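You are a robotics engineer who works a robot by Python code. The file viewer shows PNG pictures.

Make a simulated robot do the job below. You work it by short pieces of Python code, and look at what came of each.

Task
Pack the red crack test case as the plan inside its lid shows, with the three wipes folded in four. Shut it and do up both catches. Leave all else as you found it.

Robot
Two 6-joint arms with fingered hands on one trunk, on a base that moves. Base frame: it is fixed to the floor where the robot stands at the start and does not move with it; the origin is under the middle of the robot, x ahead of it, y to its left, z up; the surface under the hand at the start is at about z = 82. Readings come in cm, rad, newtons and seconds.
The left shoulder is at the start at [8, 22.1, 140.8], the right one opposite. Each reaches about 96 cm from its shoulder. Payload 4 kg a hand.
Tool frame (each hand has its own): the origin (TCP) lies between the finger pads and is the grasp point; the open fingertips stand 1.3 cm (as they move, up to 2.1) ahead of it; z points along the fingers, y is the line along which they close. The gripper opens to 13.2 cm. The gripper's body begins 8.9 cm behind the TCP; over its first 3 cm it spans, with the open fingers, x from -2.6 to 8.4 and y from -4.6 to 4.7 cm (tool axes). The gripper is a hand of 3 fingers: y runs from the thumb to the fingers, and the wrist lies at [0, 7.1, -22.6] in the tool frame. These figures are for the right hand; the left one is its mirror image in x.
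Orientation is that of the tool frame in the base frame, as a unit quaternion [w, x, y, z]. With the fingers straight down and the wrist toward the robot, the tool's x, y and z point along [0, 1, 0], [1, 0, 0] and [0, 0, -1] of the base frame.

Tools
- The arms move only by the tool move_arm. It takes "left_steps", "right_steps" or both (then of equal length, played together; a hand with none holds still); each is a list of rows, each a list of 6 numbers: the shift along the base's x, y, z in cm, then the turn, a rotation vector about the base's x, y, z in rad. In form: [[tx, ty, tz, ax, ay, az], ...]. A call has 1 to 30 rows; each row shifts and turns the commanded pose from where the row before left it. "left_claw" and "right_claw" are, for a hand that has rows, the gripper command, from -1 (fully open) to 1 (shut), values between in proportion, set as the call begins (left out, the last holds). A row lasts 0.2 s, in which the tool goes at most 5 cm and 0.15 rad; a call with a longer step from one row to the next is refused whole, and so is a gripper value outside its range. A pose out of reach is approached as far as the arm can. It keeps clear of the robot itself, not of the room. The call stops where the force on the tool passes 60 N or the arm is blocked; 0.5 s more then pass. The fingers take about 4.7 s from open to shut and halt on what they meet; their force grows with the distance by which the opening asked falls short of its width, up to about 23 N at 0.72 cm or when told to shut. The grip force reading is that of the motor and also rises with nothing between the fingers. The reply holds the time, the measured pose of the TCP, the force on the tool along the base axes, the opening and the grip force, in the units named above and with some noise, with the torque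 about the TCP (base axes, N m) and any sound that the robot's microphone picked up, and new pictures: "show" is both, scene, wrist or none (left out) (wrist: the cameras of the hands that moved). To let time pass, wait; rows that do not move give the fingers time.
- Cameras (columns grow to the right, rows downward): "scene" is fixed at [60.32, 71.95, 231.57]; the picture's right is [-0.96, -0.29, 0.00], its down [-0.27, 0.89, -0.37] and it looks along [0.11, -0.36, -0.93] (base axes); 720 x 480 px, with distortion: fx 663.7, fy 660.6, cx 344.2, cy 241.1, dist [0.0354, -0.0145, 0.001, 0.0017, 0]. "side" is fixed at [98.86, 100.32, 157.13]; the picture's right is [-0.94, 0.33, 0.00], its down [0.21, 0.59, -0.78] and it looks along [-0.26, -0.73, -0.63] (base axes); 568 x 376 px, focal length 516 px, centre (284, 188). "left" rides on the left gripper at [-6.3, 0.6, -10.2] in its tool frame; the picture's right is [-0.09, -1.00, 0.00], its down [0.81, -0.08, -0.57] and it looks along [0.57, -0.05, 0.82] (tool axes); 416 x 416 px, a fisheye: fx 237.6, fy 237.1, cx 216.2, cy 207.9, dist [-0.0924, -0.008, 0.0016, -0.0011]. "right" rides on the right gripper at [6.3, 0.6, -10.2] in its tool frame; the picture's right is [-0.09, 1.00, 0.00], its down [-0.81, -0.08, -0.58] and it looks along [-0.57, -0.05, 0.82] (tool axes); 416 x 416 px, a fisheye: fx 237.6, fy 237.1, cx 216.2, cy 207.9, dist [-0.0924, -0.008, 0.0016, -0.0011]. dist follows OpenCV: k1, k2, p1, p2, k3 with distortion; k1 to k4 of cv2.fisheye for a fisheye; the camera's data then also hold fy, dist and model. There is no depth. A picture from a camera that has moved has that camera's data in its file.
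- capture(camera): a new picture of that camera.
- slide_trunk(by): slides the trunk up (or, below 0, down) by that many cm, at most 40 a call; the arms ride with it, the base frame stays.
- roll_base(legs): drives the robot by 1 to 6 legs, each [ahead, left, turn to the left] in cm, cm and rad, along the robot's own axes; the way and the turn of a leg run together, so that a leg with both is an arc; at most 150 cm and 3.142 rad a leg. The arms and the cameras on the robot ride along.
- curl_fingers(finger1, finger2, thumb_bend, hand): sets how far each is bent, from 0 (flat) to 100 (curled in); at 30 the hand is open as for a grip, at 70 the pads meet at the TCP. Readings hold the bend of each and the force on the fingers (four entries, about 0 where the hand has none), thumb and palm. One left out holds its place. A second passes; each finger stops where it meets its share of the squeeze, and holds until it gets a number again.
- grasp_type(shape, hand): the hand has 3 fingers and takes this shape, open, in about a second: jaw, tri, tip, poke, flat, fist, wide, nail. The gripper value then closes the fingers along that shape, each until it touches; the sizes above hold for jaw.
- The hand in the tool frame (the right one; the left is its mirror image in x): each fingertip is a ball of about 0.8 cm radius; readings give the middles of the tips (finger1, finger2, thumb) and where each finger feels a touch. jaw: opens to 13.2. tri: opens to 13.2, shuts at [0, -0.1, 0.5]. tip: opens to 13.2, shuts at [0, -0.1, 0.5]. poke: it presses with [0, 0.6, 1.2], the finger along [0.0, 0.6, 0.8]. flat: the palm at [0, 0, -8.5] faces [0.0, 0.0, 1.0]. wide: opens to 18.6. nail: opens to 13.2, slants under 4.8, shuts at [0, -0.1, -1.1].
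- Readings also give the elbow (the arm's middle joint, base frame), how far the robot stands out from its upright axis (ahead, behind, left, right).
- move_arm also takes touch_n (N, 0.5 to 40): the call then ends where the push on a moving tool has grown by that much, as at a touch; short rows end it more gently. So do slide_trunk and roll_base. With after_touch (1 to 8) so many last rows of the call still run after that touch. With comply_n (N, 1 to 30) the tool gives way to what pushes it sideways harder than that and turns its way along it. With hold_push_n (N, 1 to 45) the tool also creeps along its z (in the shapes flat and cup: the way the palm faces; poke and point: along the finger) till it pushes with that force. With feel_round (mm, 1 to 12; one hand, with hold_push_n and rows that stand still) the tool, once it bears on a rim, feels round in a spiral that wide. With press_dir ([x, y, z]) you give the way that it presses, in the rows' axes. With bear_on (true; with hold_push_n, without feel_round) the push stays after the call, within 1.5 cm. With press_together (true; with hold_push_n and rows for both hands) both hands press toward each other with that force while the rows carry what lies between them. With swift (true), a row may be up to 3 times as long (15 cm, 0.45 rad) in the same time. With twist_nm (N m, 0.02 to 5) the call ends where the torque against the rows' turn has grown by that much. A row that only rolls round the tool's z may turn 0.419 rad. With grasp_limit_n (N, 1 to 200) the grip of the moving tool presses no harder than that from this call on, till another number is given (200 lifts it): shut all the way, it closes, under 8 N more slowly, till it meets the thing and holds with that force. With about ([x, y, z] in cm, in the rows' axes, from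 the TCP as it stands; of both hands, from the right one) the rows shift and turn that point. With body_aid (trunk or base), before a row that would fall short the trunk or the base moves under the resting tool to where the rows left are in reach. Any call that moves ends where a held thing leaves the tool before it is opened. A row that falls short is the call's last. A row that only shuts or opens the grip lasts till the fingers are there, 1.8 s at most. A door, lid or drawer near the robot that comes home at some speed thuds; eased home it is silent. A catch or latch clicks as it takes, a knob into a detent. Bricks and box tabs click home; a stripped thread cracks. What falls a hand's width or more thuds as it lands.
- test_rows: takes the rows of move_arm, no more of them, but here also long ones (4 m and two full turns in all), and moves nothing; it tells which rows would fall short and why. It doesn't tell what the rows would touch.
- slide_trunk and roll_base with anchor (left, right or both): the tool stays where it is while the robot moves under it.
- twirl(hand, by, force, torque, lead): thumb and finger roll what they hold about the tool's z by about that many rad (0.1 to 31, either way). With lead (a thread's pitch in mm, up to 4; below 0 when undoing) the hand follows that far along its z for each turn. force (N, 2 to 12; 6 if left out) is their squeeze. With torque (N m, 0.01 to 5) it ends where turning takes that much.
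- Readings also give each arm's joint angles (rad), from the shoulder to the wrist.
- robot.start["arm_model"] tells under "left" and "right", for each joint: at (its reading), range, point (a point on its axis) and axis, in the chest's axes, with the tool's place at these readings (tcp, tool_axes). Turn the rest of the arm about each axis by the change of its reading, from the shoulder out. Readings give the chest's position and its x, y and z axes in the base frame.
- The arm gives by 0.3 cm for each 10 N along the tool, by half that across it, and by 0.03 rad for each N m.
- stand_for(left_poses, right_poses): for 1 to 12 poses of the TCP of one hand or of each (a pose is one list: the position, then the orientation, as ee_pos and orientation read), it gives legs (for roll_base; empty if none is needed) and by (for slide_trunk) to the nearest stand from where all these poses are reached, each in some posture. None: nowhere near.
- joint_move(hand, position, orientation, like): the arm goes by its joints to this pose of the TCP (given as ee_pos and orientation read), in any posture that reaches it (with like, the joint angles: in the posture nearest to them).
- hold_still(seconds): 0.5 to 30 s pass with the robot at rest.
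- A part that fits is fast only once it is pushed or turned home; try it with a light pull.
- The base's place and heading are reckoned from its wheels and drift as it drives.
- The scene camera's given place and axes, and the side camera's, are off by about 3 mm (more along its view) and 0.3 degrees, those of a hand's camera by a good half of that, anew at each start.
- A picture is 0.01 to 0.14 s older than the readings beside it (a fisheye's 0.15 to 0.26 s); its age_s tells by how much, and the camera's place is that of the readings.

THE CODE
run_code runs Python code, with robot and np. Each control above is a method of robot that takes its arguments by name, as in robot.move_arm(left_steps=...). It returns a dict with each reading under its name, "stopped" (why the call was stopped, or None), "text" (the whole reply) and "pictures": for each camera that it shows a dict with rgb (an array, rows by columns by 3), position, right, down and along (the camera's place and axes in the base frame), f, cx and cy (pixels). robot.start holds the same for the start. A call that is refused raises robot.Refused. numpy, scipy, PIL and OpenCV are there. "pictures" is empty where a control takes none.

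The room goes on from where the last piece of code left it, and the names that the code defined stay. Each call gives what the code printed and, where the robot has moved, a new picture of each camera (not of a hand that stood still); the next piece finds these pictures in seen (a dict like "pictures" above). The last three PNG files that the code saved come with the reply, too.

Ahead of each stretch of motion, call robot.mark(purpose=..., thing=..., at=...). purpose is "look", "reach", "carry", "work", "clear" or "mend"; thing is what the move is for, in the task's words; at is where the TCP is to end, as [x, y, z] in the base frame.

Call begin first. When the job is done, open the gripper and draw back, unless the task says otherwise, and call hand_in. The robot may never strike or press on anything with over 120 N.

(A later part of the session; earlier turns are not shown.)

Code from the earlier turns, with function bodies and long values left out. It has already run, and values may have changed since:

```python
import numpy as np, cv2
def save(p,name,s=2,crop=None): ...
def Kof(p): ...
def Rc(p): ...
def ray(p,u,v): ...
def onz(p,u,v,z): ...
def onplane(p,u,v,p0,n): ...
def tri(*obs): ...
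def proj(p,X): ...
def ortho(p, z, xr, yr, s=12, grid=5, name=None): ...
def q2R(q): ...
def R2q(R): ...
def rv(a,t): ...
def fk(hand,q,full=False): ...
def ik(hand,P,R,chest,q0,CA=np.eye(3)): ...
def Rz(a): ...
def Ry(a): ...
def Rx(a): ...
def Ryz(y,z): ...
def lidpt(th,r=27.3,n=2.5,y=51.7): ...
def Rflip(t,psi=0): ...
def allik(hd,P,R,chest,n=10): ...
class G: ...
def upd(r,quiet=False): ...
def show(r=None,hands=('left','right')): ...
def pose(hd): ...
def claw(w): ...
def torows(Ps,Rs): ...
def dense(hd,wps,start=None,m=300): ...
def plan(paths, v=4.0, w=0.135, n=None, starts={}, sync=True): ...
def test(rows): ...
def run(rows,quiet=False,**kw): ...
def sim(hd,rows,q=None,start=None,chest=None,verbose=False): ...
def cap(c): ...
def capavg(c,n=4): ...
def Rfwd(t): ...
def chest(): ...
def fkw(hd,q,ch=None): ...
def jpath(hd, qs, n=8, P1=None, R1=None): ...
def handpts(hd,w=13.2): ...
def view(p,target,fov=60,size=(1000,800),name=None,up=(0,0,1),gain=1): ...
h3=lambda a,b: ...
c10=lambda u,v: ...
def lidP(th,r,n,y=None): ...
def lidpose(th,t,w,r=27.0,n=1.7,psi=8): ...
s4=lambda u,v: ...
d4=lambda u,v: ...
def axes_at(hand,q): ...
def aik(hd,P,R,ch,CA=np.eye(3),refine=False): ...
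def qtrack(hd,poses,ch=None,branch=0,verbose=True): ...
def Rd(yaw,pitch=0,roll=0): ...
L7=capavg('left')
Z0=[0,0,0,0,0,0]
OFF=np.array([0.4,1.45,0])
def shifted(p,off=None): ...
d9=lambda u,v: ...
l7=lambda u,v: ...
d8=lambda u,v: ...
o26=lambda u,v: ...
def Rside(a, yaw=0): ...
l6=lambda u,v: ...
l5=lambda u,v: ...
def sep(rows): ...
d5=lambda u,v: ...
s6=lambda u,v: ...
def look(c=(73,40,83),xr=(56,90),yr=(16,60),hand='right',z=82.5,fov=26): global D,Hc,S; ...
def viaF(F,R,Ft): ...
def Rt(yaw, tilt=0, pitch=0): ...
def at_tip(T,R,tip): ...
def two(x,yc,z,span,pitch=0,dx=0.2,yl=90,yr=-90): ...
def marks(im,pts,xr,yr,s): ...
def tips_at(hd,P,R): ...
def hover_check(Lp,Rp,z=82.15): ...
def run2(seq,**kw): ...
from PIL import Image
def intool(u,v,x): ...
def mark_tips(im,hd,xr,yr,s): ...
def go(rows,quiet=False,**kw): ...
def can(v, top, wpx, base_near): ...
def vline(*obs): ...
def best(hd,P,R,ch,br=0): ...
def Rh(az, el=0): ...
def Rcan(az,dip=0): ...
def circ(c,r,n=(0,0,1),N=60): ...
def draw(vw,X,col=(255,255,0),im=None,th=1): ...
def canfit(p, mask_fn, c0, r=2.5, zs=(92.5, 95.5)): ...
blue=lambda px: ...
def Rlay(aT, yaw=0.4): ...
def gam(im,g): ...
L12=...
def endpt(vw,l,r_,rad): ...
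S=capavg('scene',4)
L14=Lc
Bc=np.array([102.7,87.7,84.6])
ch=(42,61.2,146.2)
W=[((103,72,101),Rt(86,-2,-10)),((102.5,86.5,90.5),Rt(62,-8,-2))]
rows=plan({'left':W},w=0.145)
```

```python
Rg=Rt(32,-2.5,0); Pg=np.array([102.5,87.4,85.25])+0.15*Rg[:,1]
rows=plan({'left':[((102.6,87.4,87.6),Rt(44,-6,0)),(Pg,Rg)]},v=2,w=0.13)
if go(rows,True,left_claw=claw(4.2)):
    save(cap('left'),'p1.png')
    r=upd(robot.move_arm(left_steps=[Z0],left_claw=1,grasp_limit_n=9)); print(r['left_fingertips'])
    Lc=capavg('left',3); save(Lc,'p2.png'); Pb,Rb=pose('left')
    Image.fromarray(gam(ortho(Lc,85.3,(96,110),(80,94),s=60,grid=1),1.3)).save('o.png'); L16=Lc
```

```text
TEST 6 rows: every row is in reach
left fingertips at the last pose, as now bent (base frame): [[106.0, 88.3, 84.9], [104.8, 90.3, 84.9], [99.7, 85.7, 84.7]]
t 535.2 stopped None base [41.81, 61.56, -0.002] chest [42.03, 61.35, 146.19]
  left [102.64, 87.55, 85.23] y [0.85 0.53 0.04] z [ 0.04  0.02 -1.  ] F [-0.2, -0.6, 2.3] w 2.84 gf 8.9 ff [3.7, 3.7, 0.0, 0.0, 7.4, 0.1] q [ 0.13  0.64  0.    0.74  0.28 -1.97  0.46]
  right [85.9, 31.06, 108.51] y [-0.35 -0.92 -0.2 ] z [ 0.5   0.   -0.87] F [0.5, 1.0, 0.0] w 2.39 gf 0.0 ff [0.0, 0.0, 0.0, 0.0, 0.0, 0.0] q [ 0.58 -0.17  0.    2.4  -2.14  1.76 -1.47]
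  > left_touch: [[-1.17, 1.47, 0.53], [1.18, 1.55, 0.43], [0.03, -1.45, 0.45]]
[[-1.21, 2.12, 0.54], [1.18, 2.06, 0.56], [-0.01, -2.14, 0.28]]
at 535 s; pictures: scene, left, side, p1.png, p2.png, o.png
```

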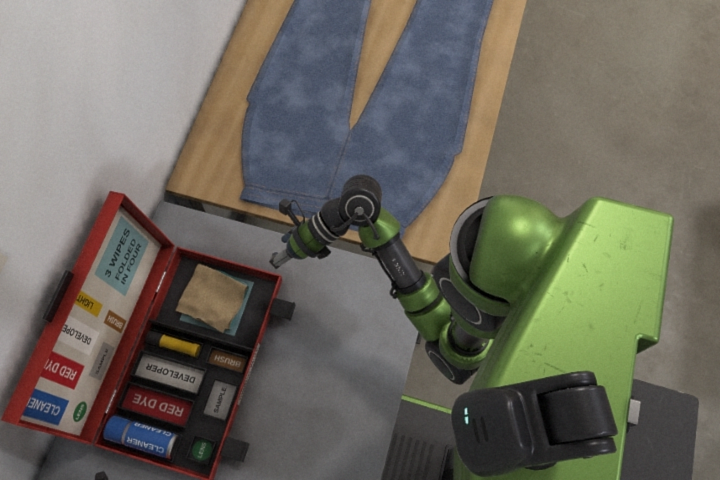

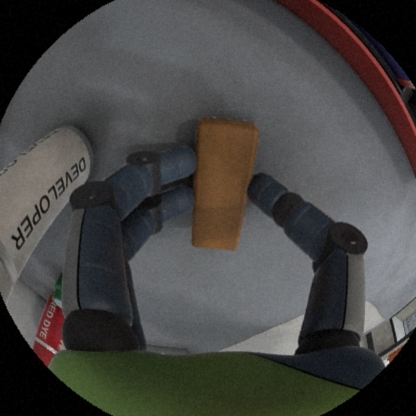

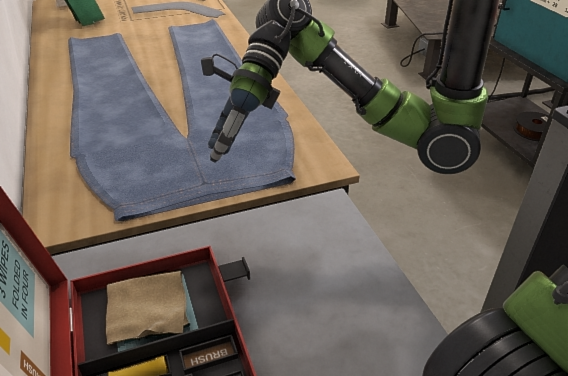

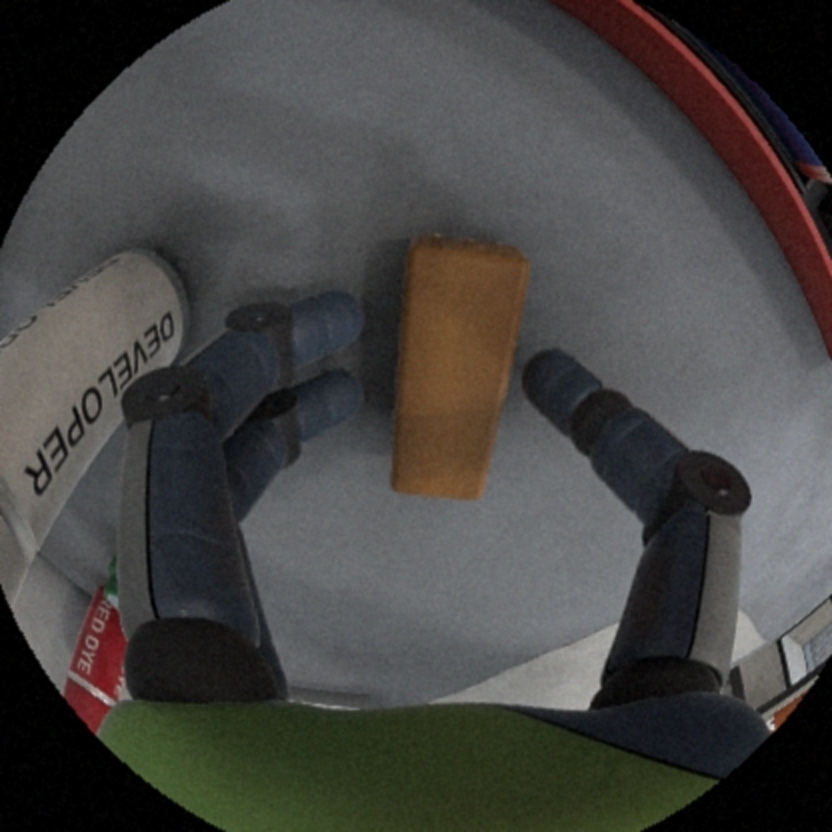

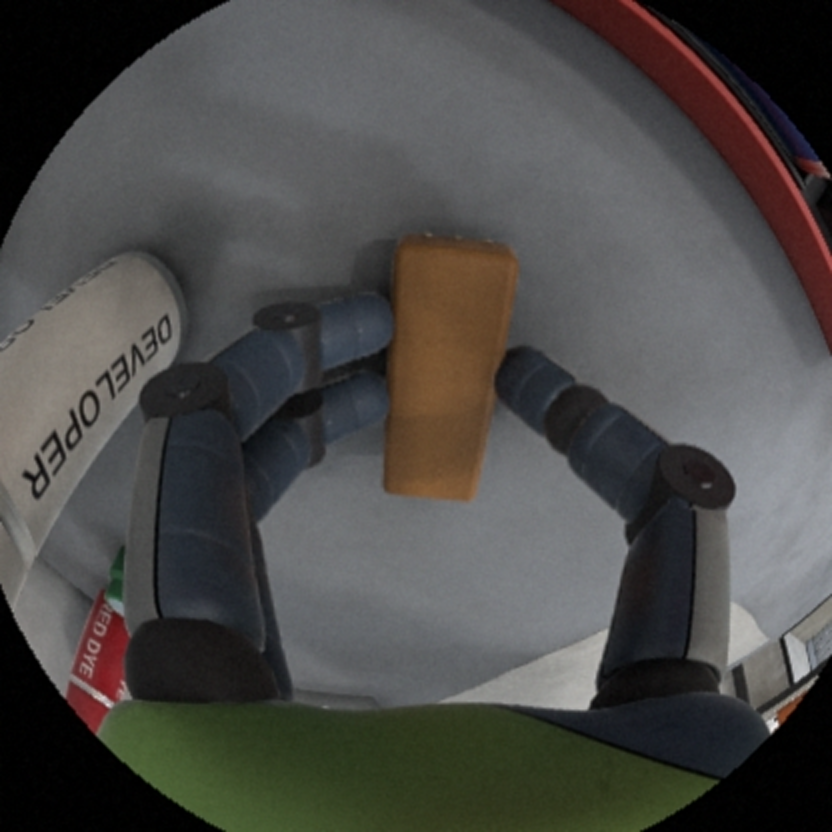

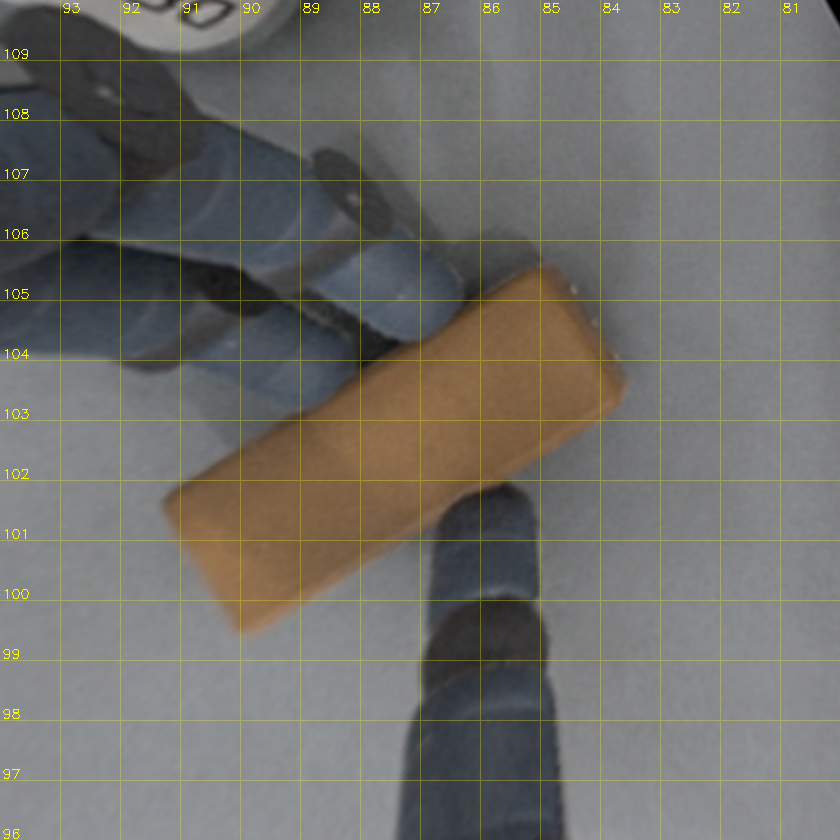

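```python
Image.fromarray(gam(np.hstack([ortho(L14,83.9,(88,102),(46,66),s=40,grid=1),ortho(shifted(S),83.9,(88,102),(46,66),s=40,grid=1)]),1.7)).save('o2.png')
bT=Rb.T@(np.array([102.5,87.5,85.3])-Pb); print(bT)
Rl=Rz(58.3)@Rb
robot.mark(purpose='carry',thing='brush',at=[94.9,51.3,85.9])
W=[((102.3,87,88),Rz(12)@Rt(32,-5,0)),((100,78,94),Rt(72,-5,0)),((96,60,93.5),Rl),((94.9,51.4,89.0),Rl)]
rows=plan({'left':W},v=3.5)
if go(rows):
    Lc=capavg('left',4); Rc_=capavg('right',3); D=capavg('side',3); P,R=pose('left'); zt=(P+R@bT)[2]; print(P+R@bT)
    Image.fromarray(gam(np.hstack([ortho(Lc,83.9,(88,102),(44,58),s=55,grid=1),ortho(Lc,zt,(88,102),(44,58),s=55,grid=1)]),1.7)).save('o.png')
    view(Rc_,(94.5,51,86),fov=30,gain=1.6,name='v2.png')
```

```text
[ 0.03 -0.14 -0.08]
TEST 18 rows: left hand would fall short: row 3, 4, 5 (row 3: joint 5 at its end (1 is at the shoulder); short by 0.8 cm and 0.052 rad; another posture of the arm reaches the last pose; with body_aid the robot looks for a place from which the rows are in reach)
left fingertips at the last pose, as now bent (base frame): [[96.1, 53.5, 88.6], [93.7, 53.5, 88.6], [94.9, 49.2, 88.7]]
NOT RUN
at 535 s; pictures: scene, side, o2.png
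```

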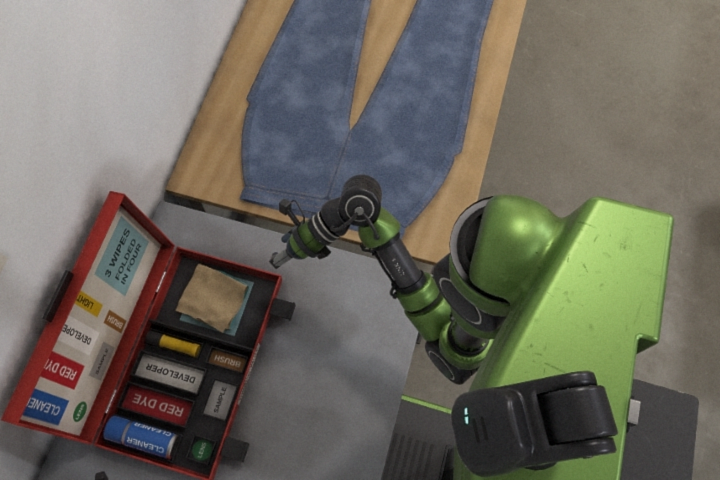

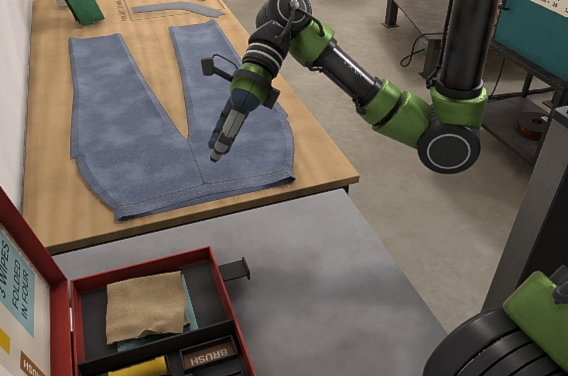

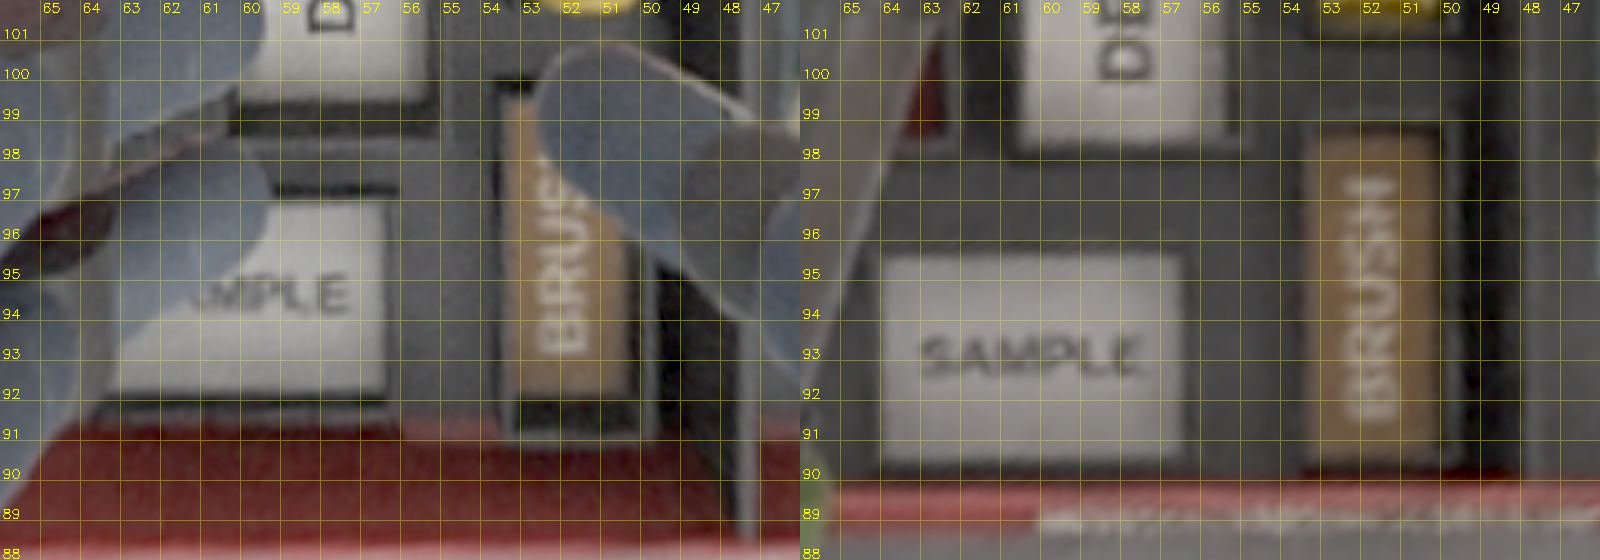

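```python
W=[((102.6,87.4,86.6),Rt(38,-4,0)),((102.3,86,89),Rt(56,-7,0)),((100.5,78,93),Rt(78,-6,-2)),((96.5,60,93.5),Rl),((95.2,51.6,89.2),Rl)]
qtrack('left',W)
rows=plan({'left':W},v=3.8,w=0.14)
if go(rows):
    Lc=capavg('left',4); Rc_=capavg('right',3); D=capavg('side',3); P,R=pose('left'); zt=(P+R@bT)[2]; print(P+R@bT)
    Image.fromarray(gam(np.hstack([ortho(Lc,83.9,(88,102),(44,58),s=55,grid=1),ortho(Lc,zt,(88,102),(44,58),s=55,grid=1)]),1.7)).save('o.png')
    view(Rc_,(94.5,51,86),fov=30,gain=1.6,name='v2.png')
```

```text
[102.6  87.4  86.6] [ 0.13  0.6   0.    0.84  0.33 -1.99  0.59] marg 0.02 (j5)
    [102.3  86.   89. ] [ 0.11  0.5   0.    1.1   0.46 -1.96  0.96] marg 0.05 (j5)
    [100.5  78.   93. ] [-0.01  0.36  0.    1.42  0.6  -1.83  1.51] marg 0.18 (j5)
    [96.5 60.  93.5] [-0.35  0.33  0.    1.47  0.61 -1.55  1.99] marg 0.46 (j5)
    [95.2 51.6 89.2] [-0.51  0.39  0.    1.26  0.58 -1.33  2.03] marg 0.68 (j5)
TEST 17 rows: every row is in reach
left fingertips at the last pose, as now bent (base frame): [[96.3, 53.7, 88.8], [93.9, 53.7, 88.8], [95.2, 49.4, 88.9]]
t 539.3 stopped None base [41.81, 61.56, -0.002] chest [41.95, 61.25, 146.19]
  left [95.16, 51.49, 89.23] y [-0.    1.    0.05] z [ 0.    0.05 -1.  ] F [0.5, 0.8, -0.6] w 2.84 gf 8.5 ff [3.8, 3.7, 0.0, 0.0, 7.4, 0.0] q [-0.52  0.39  0.    1.28  0.57 -1.34  2.05]
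  right [85.89, 31.02, 108.52] y [-0.35 -0.92 -0.2 ] z [ 0.5   0.   -0.87] F [0.9, 0.9, -0.5] w 2.39 gf 0.0 ff [0.0, 0.0, 0.0, 0.1, 0.0, 0.0] q [ 0.58 -0.17  0.    2.4  -2.14  1.76 -1.46]
  > left_touch: [[-1.18, 1.49, 0.56], [1.14, 1.52, 0.38], [-0.02, -1.52, 0.43]]
[95.13 51.34 89.3 ]
at 539 s; pictures: scene, left, side, o.png, v2.png
```

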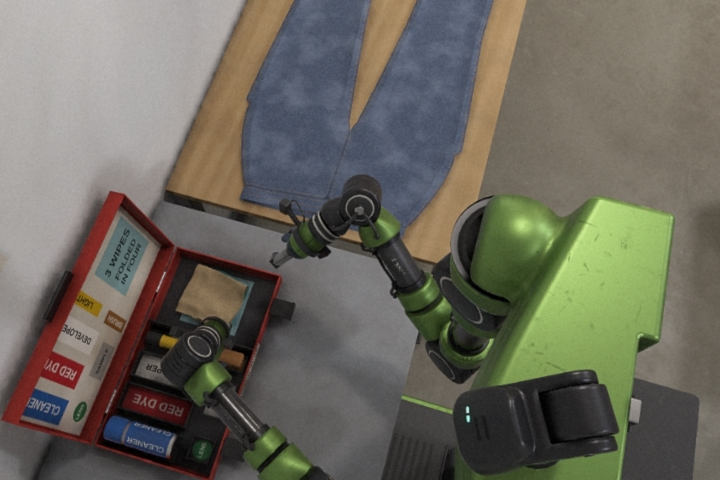

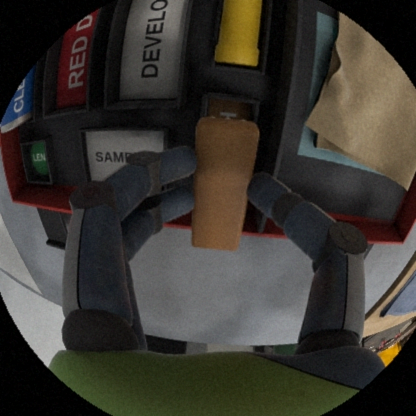

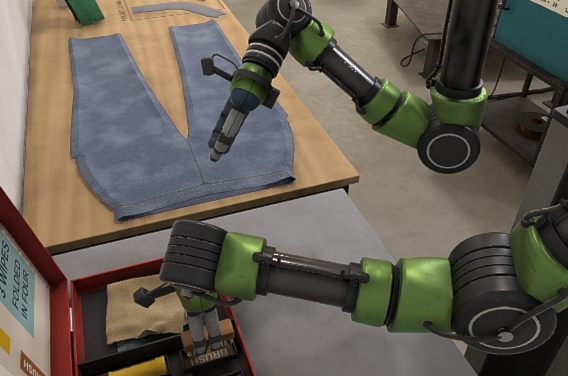

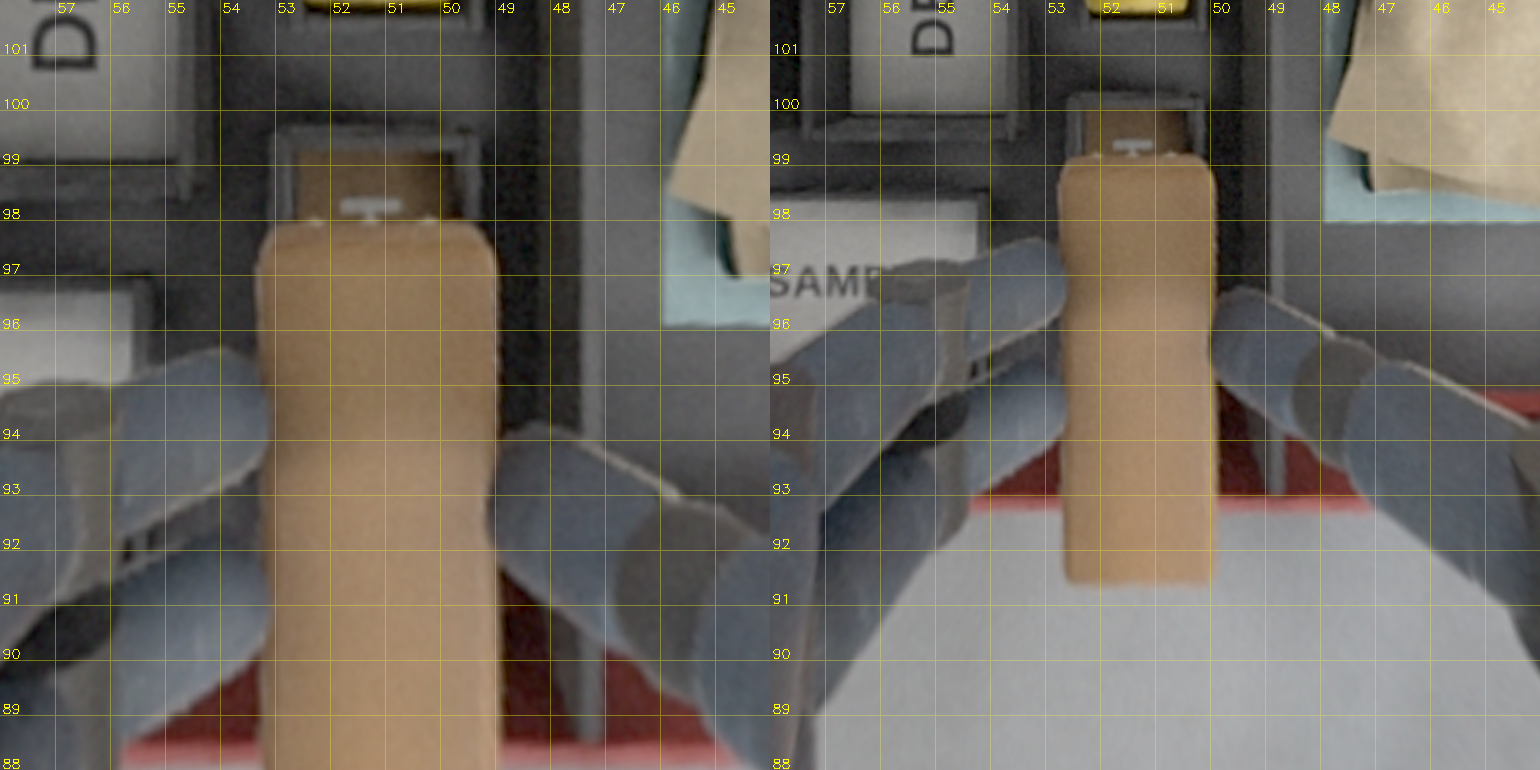

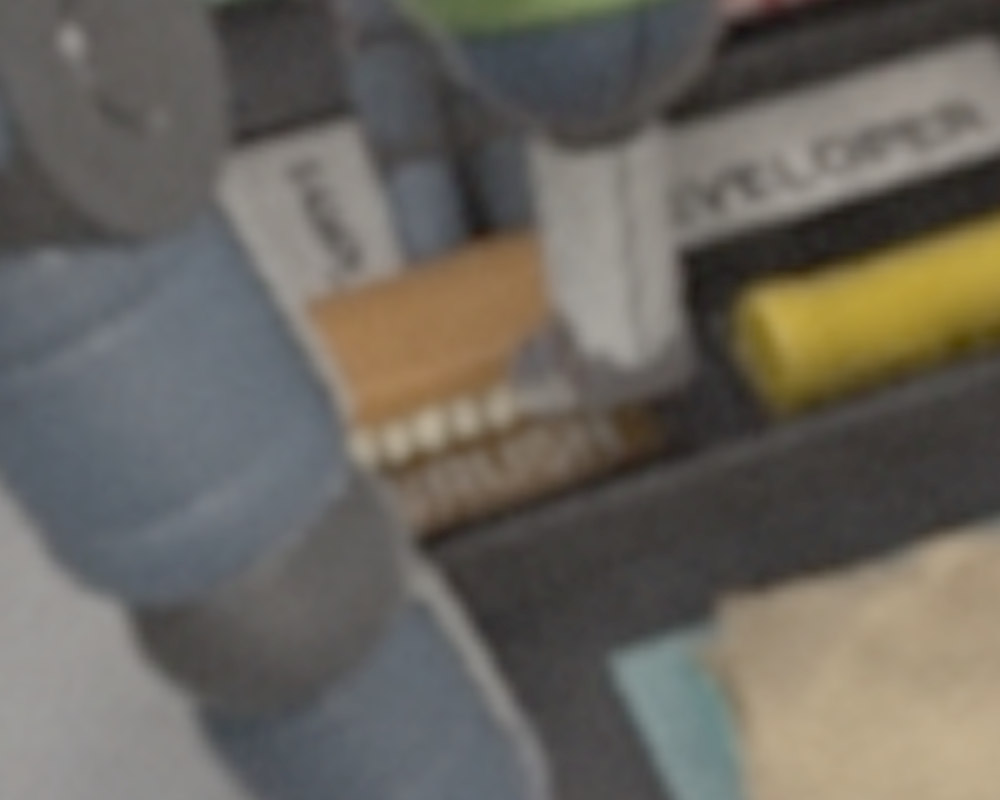

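```python
F0=np.array(G.last['left_contact_force']); M0=np.array(G.last['left_moment'])
r=upd(robot.move_arm(left_steps=[[0.12,-0.1,-1.0,0,0,0],[0,0,-0.9,0,0,0],[0,0,-0.6,0,0,0],[0,0,-0.4,0,0,0],[0,0,-0.3,0,0,0],[0,0,-0.2,0,0,0],[0,0,-0.15,0,0,0]],touch_n=3))
print(np.array(r['left_contact_force'])-F0,np.array(r['left_moment'])-M0)
Lc=capavg('left',3); D=capavg('side',4); P,R=pose('left')
vz=view(Lc,P+np.array([1.5,0,-1.5]),fov=65,size=(1000,1000),gain=1.7,up=(1,0,0),name='v.png')
view(shifted(D),(95,51,85),fov=12,gain=1.6,name='v2.png');
```

```text
t 542.0 stopped stopped in row 7 (left hand): the force on the tool changed by as much as was asked; the commanded pose now lies on the row's line, as far along as the tool got base [41.81, 61.56, -0.002] chest [41.98, 61.24, 146.19]
  left [95.3, 51.46, 85.84] y [-0.    1.    0.04] z [ 0.    0.04 -1.  ] F [0.4, 0.3, 0.1] w 2.83 gf 8.8 ff [4.3, 4.4, 0.1, 0.0, 9.7, 0.0] q [-0.52  0.4   0.    1.16  0.59 -1.25  1.99]
  right [85.92, 31.02, 108.51] y [-0.35 -0.91 -0.2 ] z [ 0.5   0.   -0.87] F [0.9, 1.0, -0.2] w 2.39 gf 0.0 ff [0.0, 0.0, 0.1, 0.0, 0.1, 0.0] q [ 0.58 -0.17  0.    2.4  -2.14  1.76 -1.46]
  > left_touch: [[-1.27, 1.54, 0.49], [1.12, 1.55, 0.39], [0.04, -1.68, 0.23]]
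[-0.1 -0.5  0.7] [ 0.24 -0.05  0.01]
at 542 s; pictures: scene, left, side, v.png, v2.png
```

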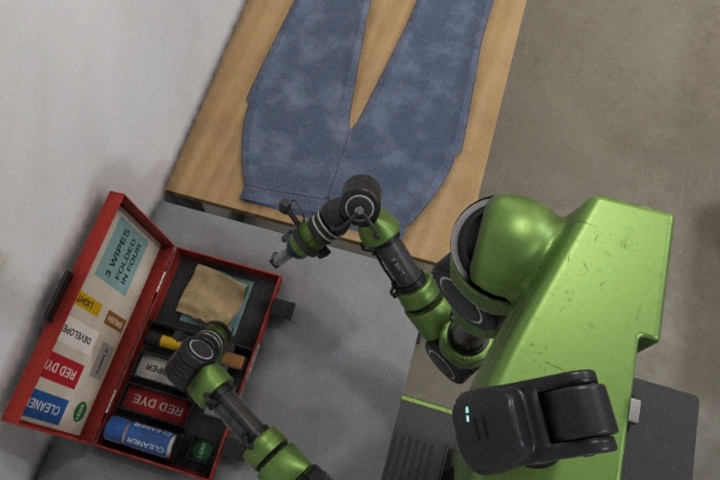

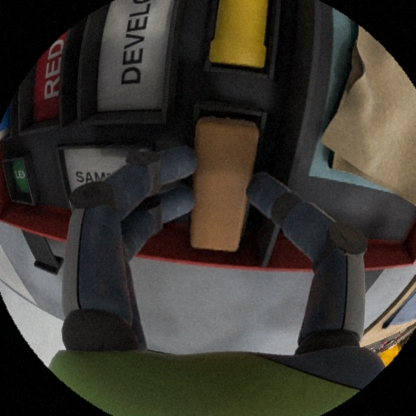

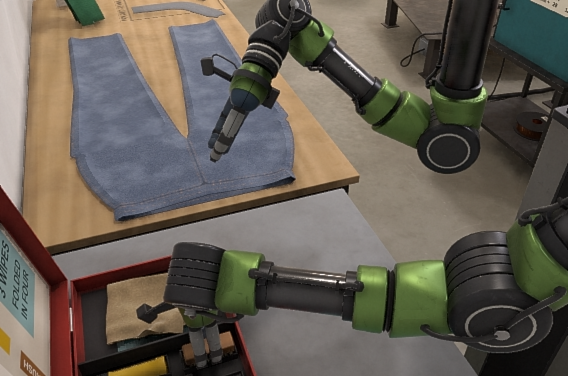

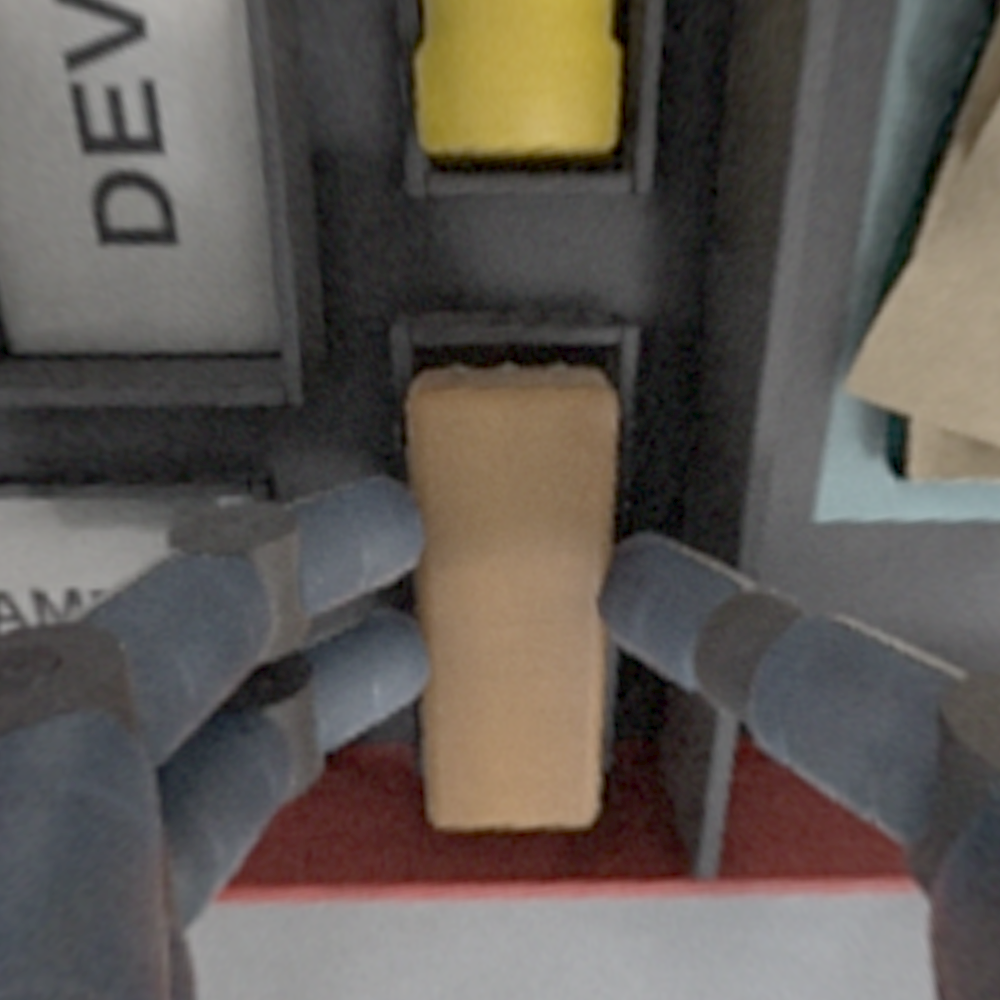

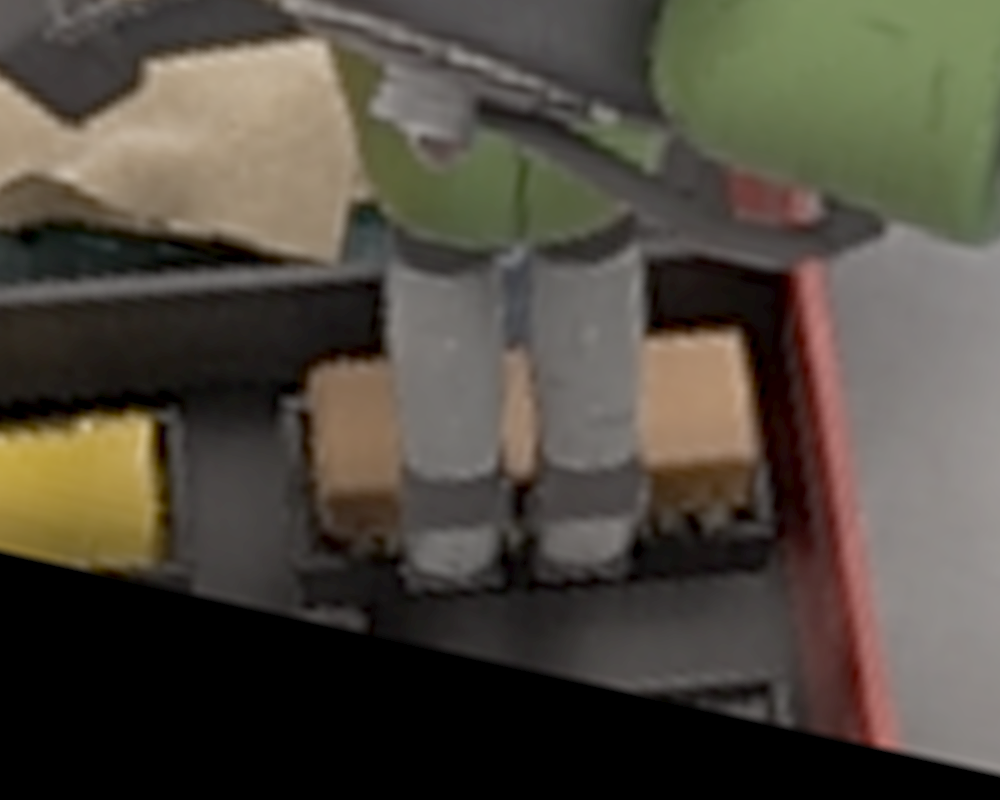

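```python
robot.mark(purpose='clear',thing='brush',at=[95,54,93])
r=upd(robot.move_arm(left_steps=[[0,0.2,0.05,0,0,0],[0,0.2,0.05,0,0,0],Z0],left_claw=claw(3.7)),True)
rows=plan({'left':[((95.2,52.0,89),Rl),((94,60,96),Rt(95,-5,-3))]},v=3.5)
go(rows,True)
Lc=capavg('left',4); L17=Lc
Image.fromarray(gam(ortho(Lc,83.3,(87,103),(46,76),s=40,grid=1),1.7)).save('o.png')
Image.fromarray(gam(np.hstack([ortho(L12,82.0,(70,115),(108,134),s=24,grid=2),ortho(L7,82.0,(70,115),(108,134),s=24,grid=2)]),1.0)).save('o2.png')
```

```text
TEST 6 rows: every row is in reach
left fingertips at the last pose, as now bent (base frame): [[95.0, 62.8, 95.7], [92.6, 62.6, 95.6], [94.3, 57.5, 95.5]]
at 545 s; pictures: scene, left, side, o.png, o2.png
```

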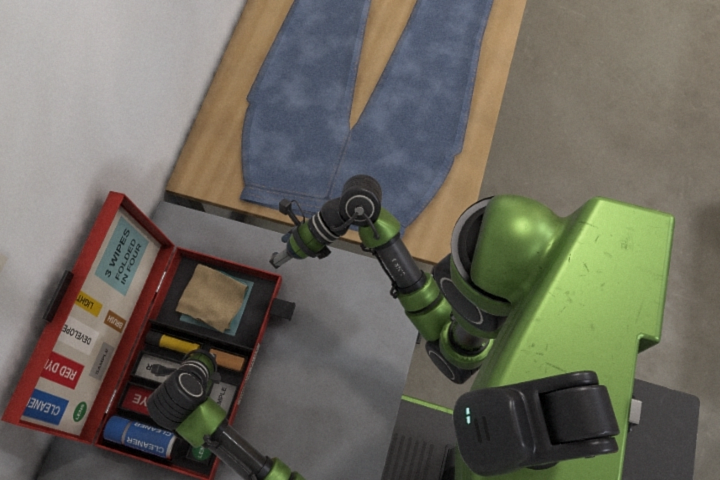

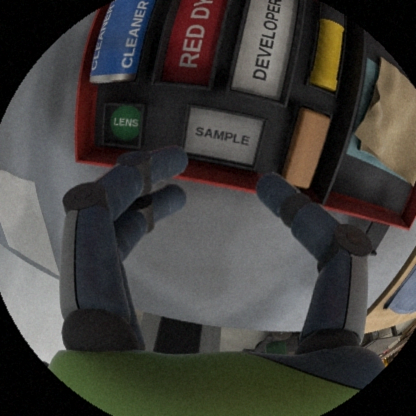

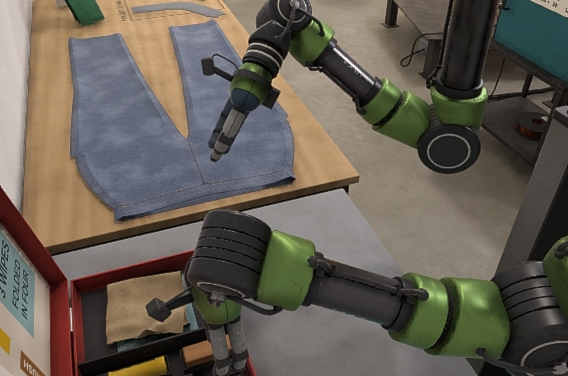

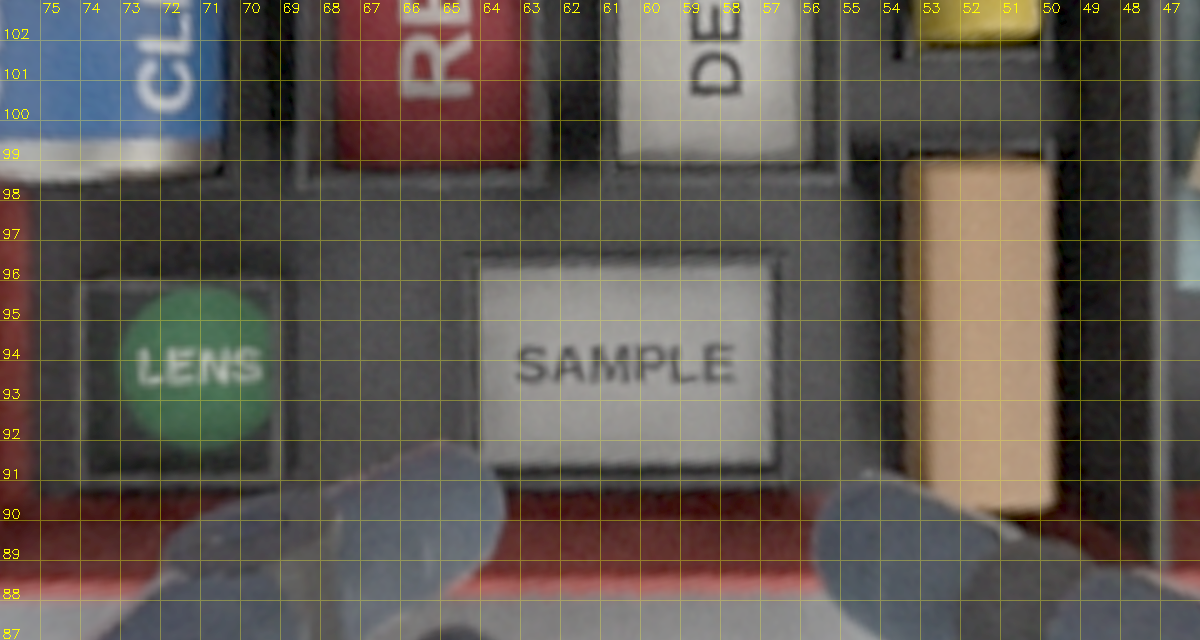

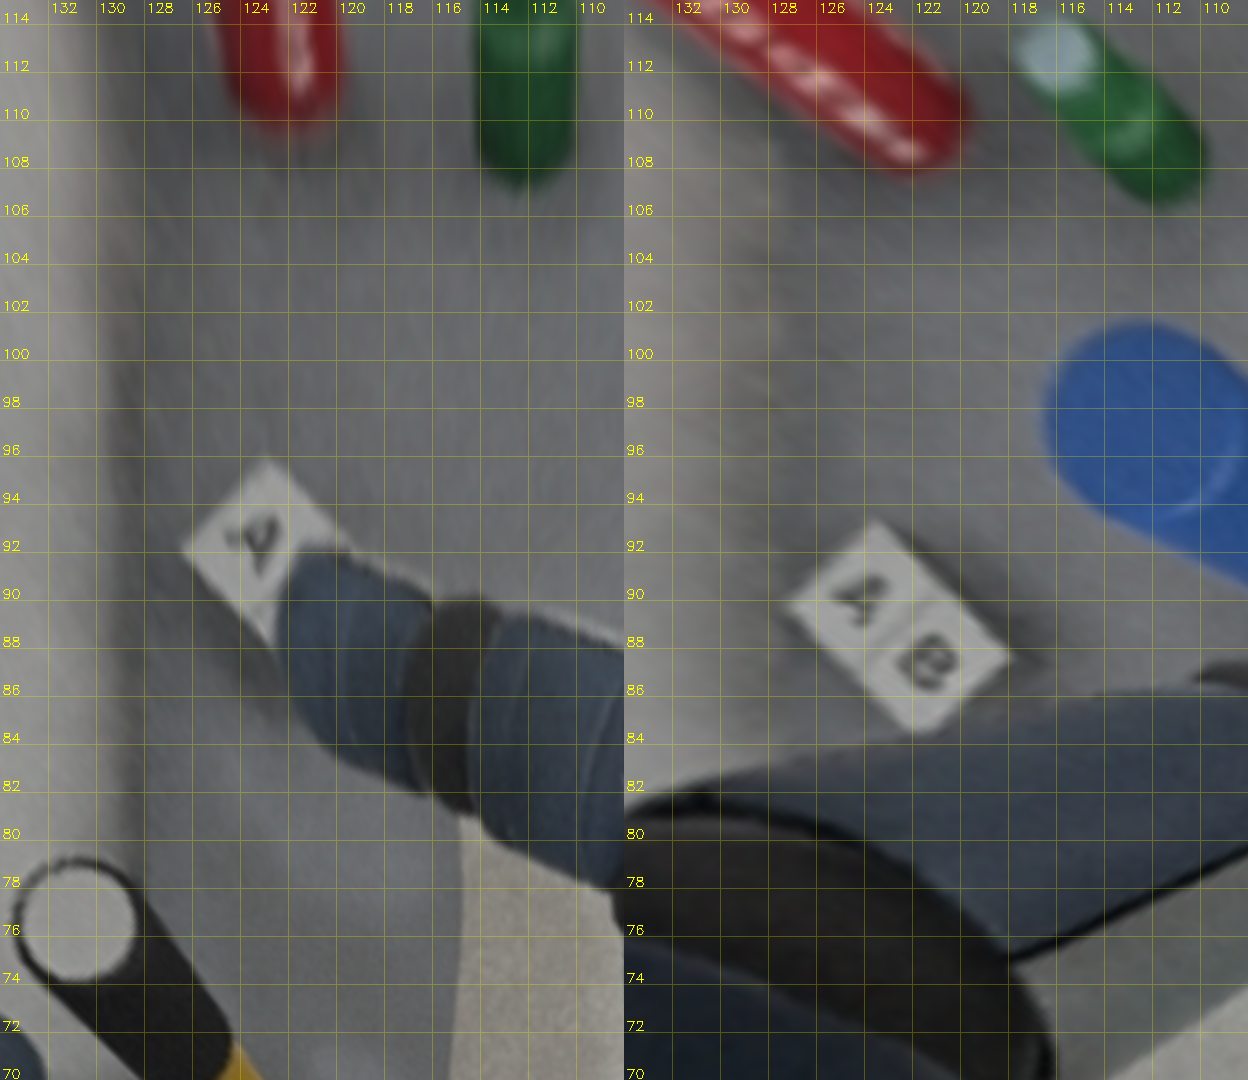

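```python
import inspect
sc=capavg('scene'); sd=capavg('side'); Lc=cap('left')
save(sc,'a.png',2); save(sd,'b.png',2); save(Lc,'c.png',2)
print(G.last['text'])
print(chest(), pose('left'), pose('right'), OFF)
```

```text
clock: 544.9
left_ee_pos: [94.04, 60.04, 95.96]
left_orientation: [0.023, -0.046, 0.998, 0.041]
left_contact_force: [-0.1, -0.2, -0.5]
left_moment: [0.04, -0.04, 0.01]
left_gripper_width: 3.71
left_gripper_force: 0.0
left_shape: jaw
left_bend: [59.0, 59.0, 59.0]
left_finger forces: [0.0, 0.0, 0.1, 0.0, 0.1, 0.0]
left_fingertips: [[-1.21, 2.69, 0.45], [1.2, 2.63, 0.45], [0.0, -2.81, 0.39]]
left_joint angles: [-0.405, 0.248, 0.0, 1.679, 0.511, -1.56, 2.14]
left_elbow: [61.5, 78.4, 110.8]
right_ee_pos: [85.91, 31.04, 108.51]
right_orientation: [-0.054, 0.946, -0.199, 0.251]
right_contact_force: [0.7, 0.8, -0.1]
right_moment: [-0.1, 0.08, -0.06]
right_gripper_width: 2.39
right_gripper_force: 0.0
right_shape: tip
right_bend: [63.0, 62.0, 63.0]
right_finger forces: [0.1, 0.0, 0.0, 0.0, 0.1, 0.0]
right_fingertips: [[1.24, 1.98, 0.51], [-1.11, 1.95, 0.5], [0.06, -2.07, 0.39]]
right_joint angles: [0.581, -0.168, 0.0, 2.405, -2.143, 1.758, -1.464]
right_elbow: [47.6, 40.6, 108.6]
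left joints allow a turn about the tool's z of: [0.698, -0.873]
trunk travel left (down, up): [-71.5, 12.5]
robot x, y, heading: [41.81, 61.56, -0.002]
stands out: [61.0, 29.0, 31.0, 43.0]
chest position: [41.94, 61.27, 146.19]
chest axes: [[1.0, -0.0005, -0.0018], [0.0005, 1.0, 0.0005], [0.0018, -0.0005, 1.0]]
(array([ 41.94,  61.27, 146.19]), array([[ 1.,  0.,  0.],
       [-0.,  1., -0.],
       [-0.,  0.,  1.]])) (array([94.04, 60.04, 95.96]), array([[-0.99, -0.09,  0.04],
       [-0.09,  0.99,  0.08],
       [-0.05,  0.08, -1.  ]])) (array([ 85.91,  31.04, 108.51]), array([[ 0.79, -0.35,  0.5 ],
       [-0.4 , -0.92,  0.  ],
       [ 0.45, -0.2 , -0.87]])) [0.4  1.45 0.  ]
at 545 s; pictures: a.png, b.png, c.png
```

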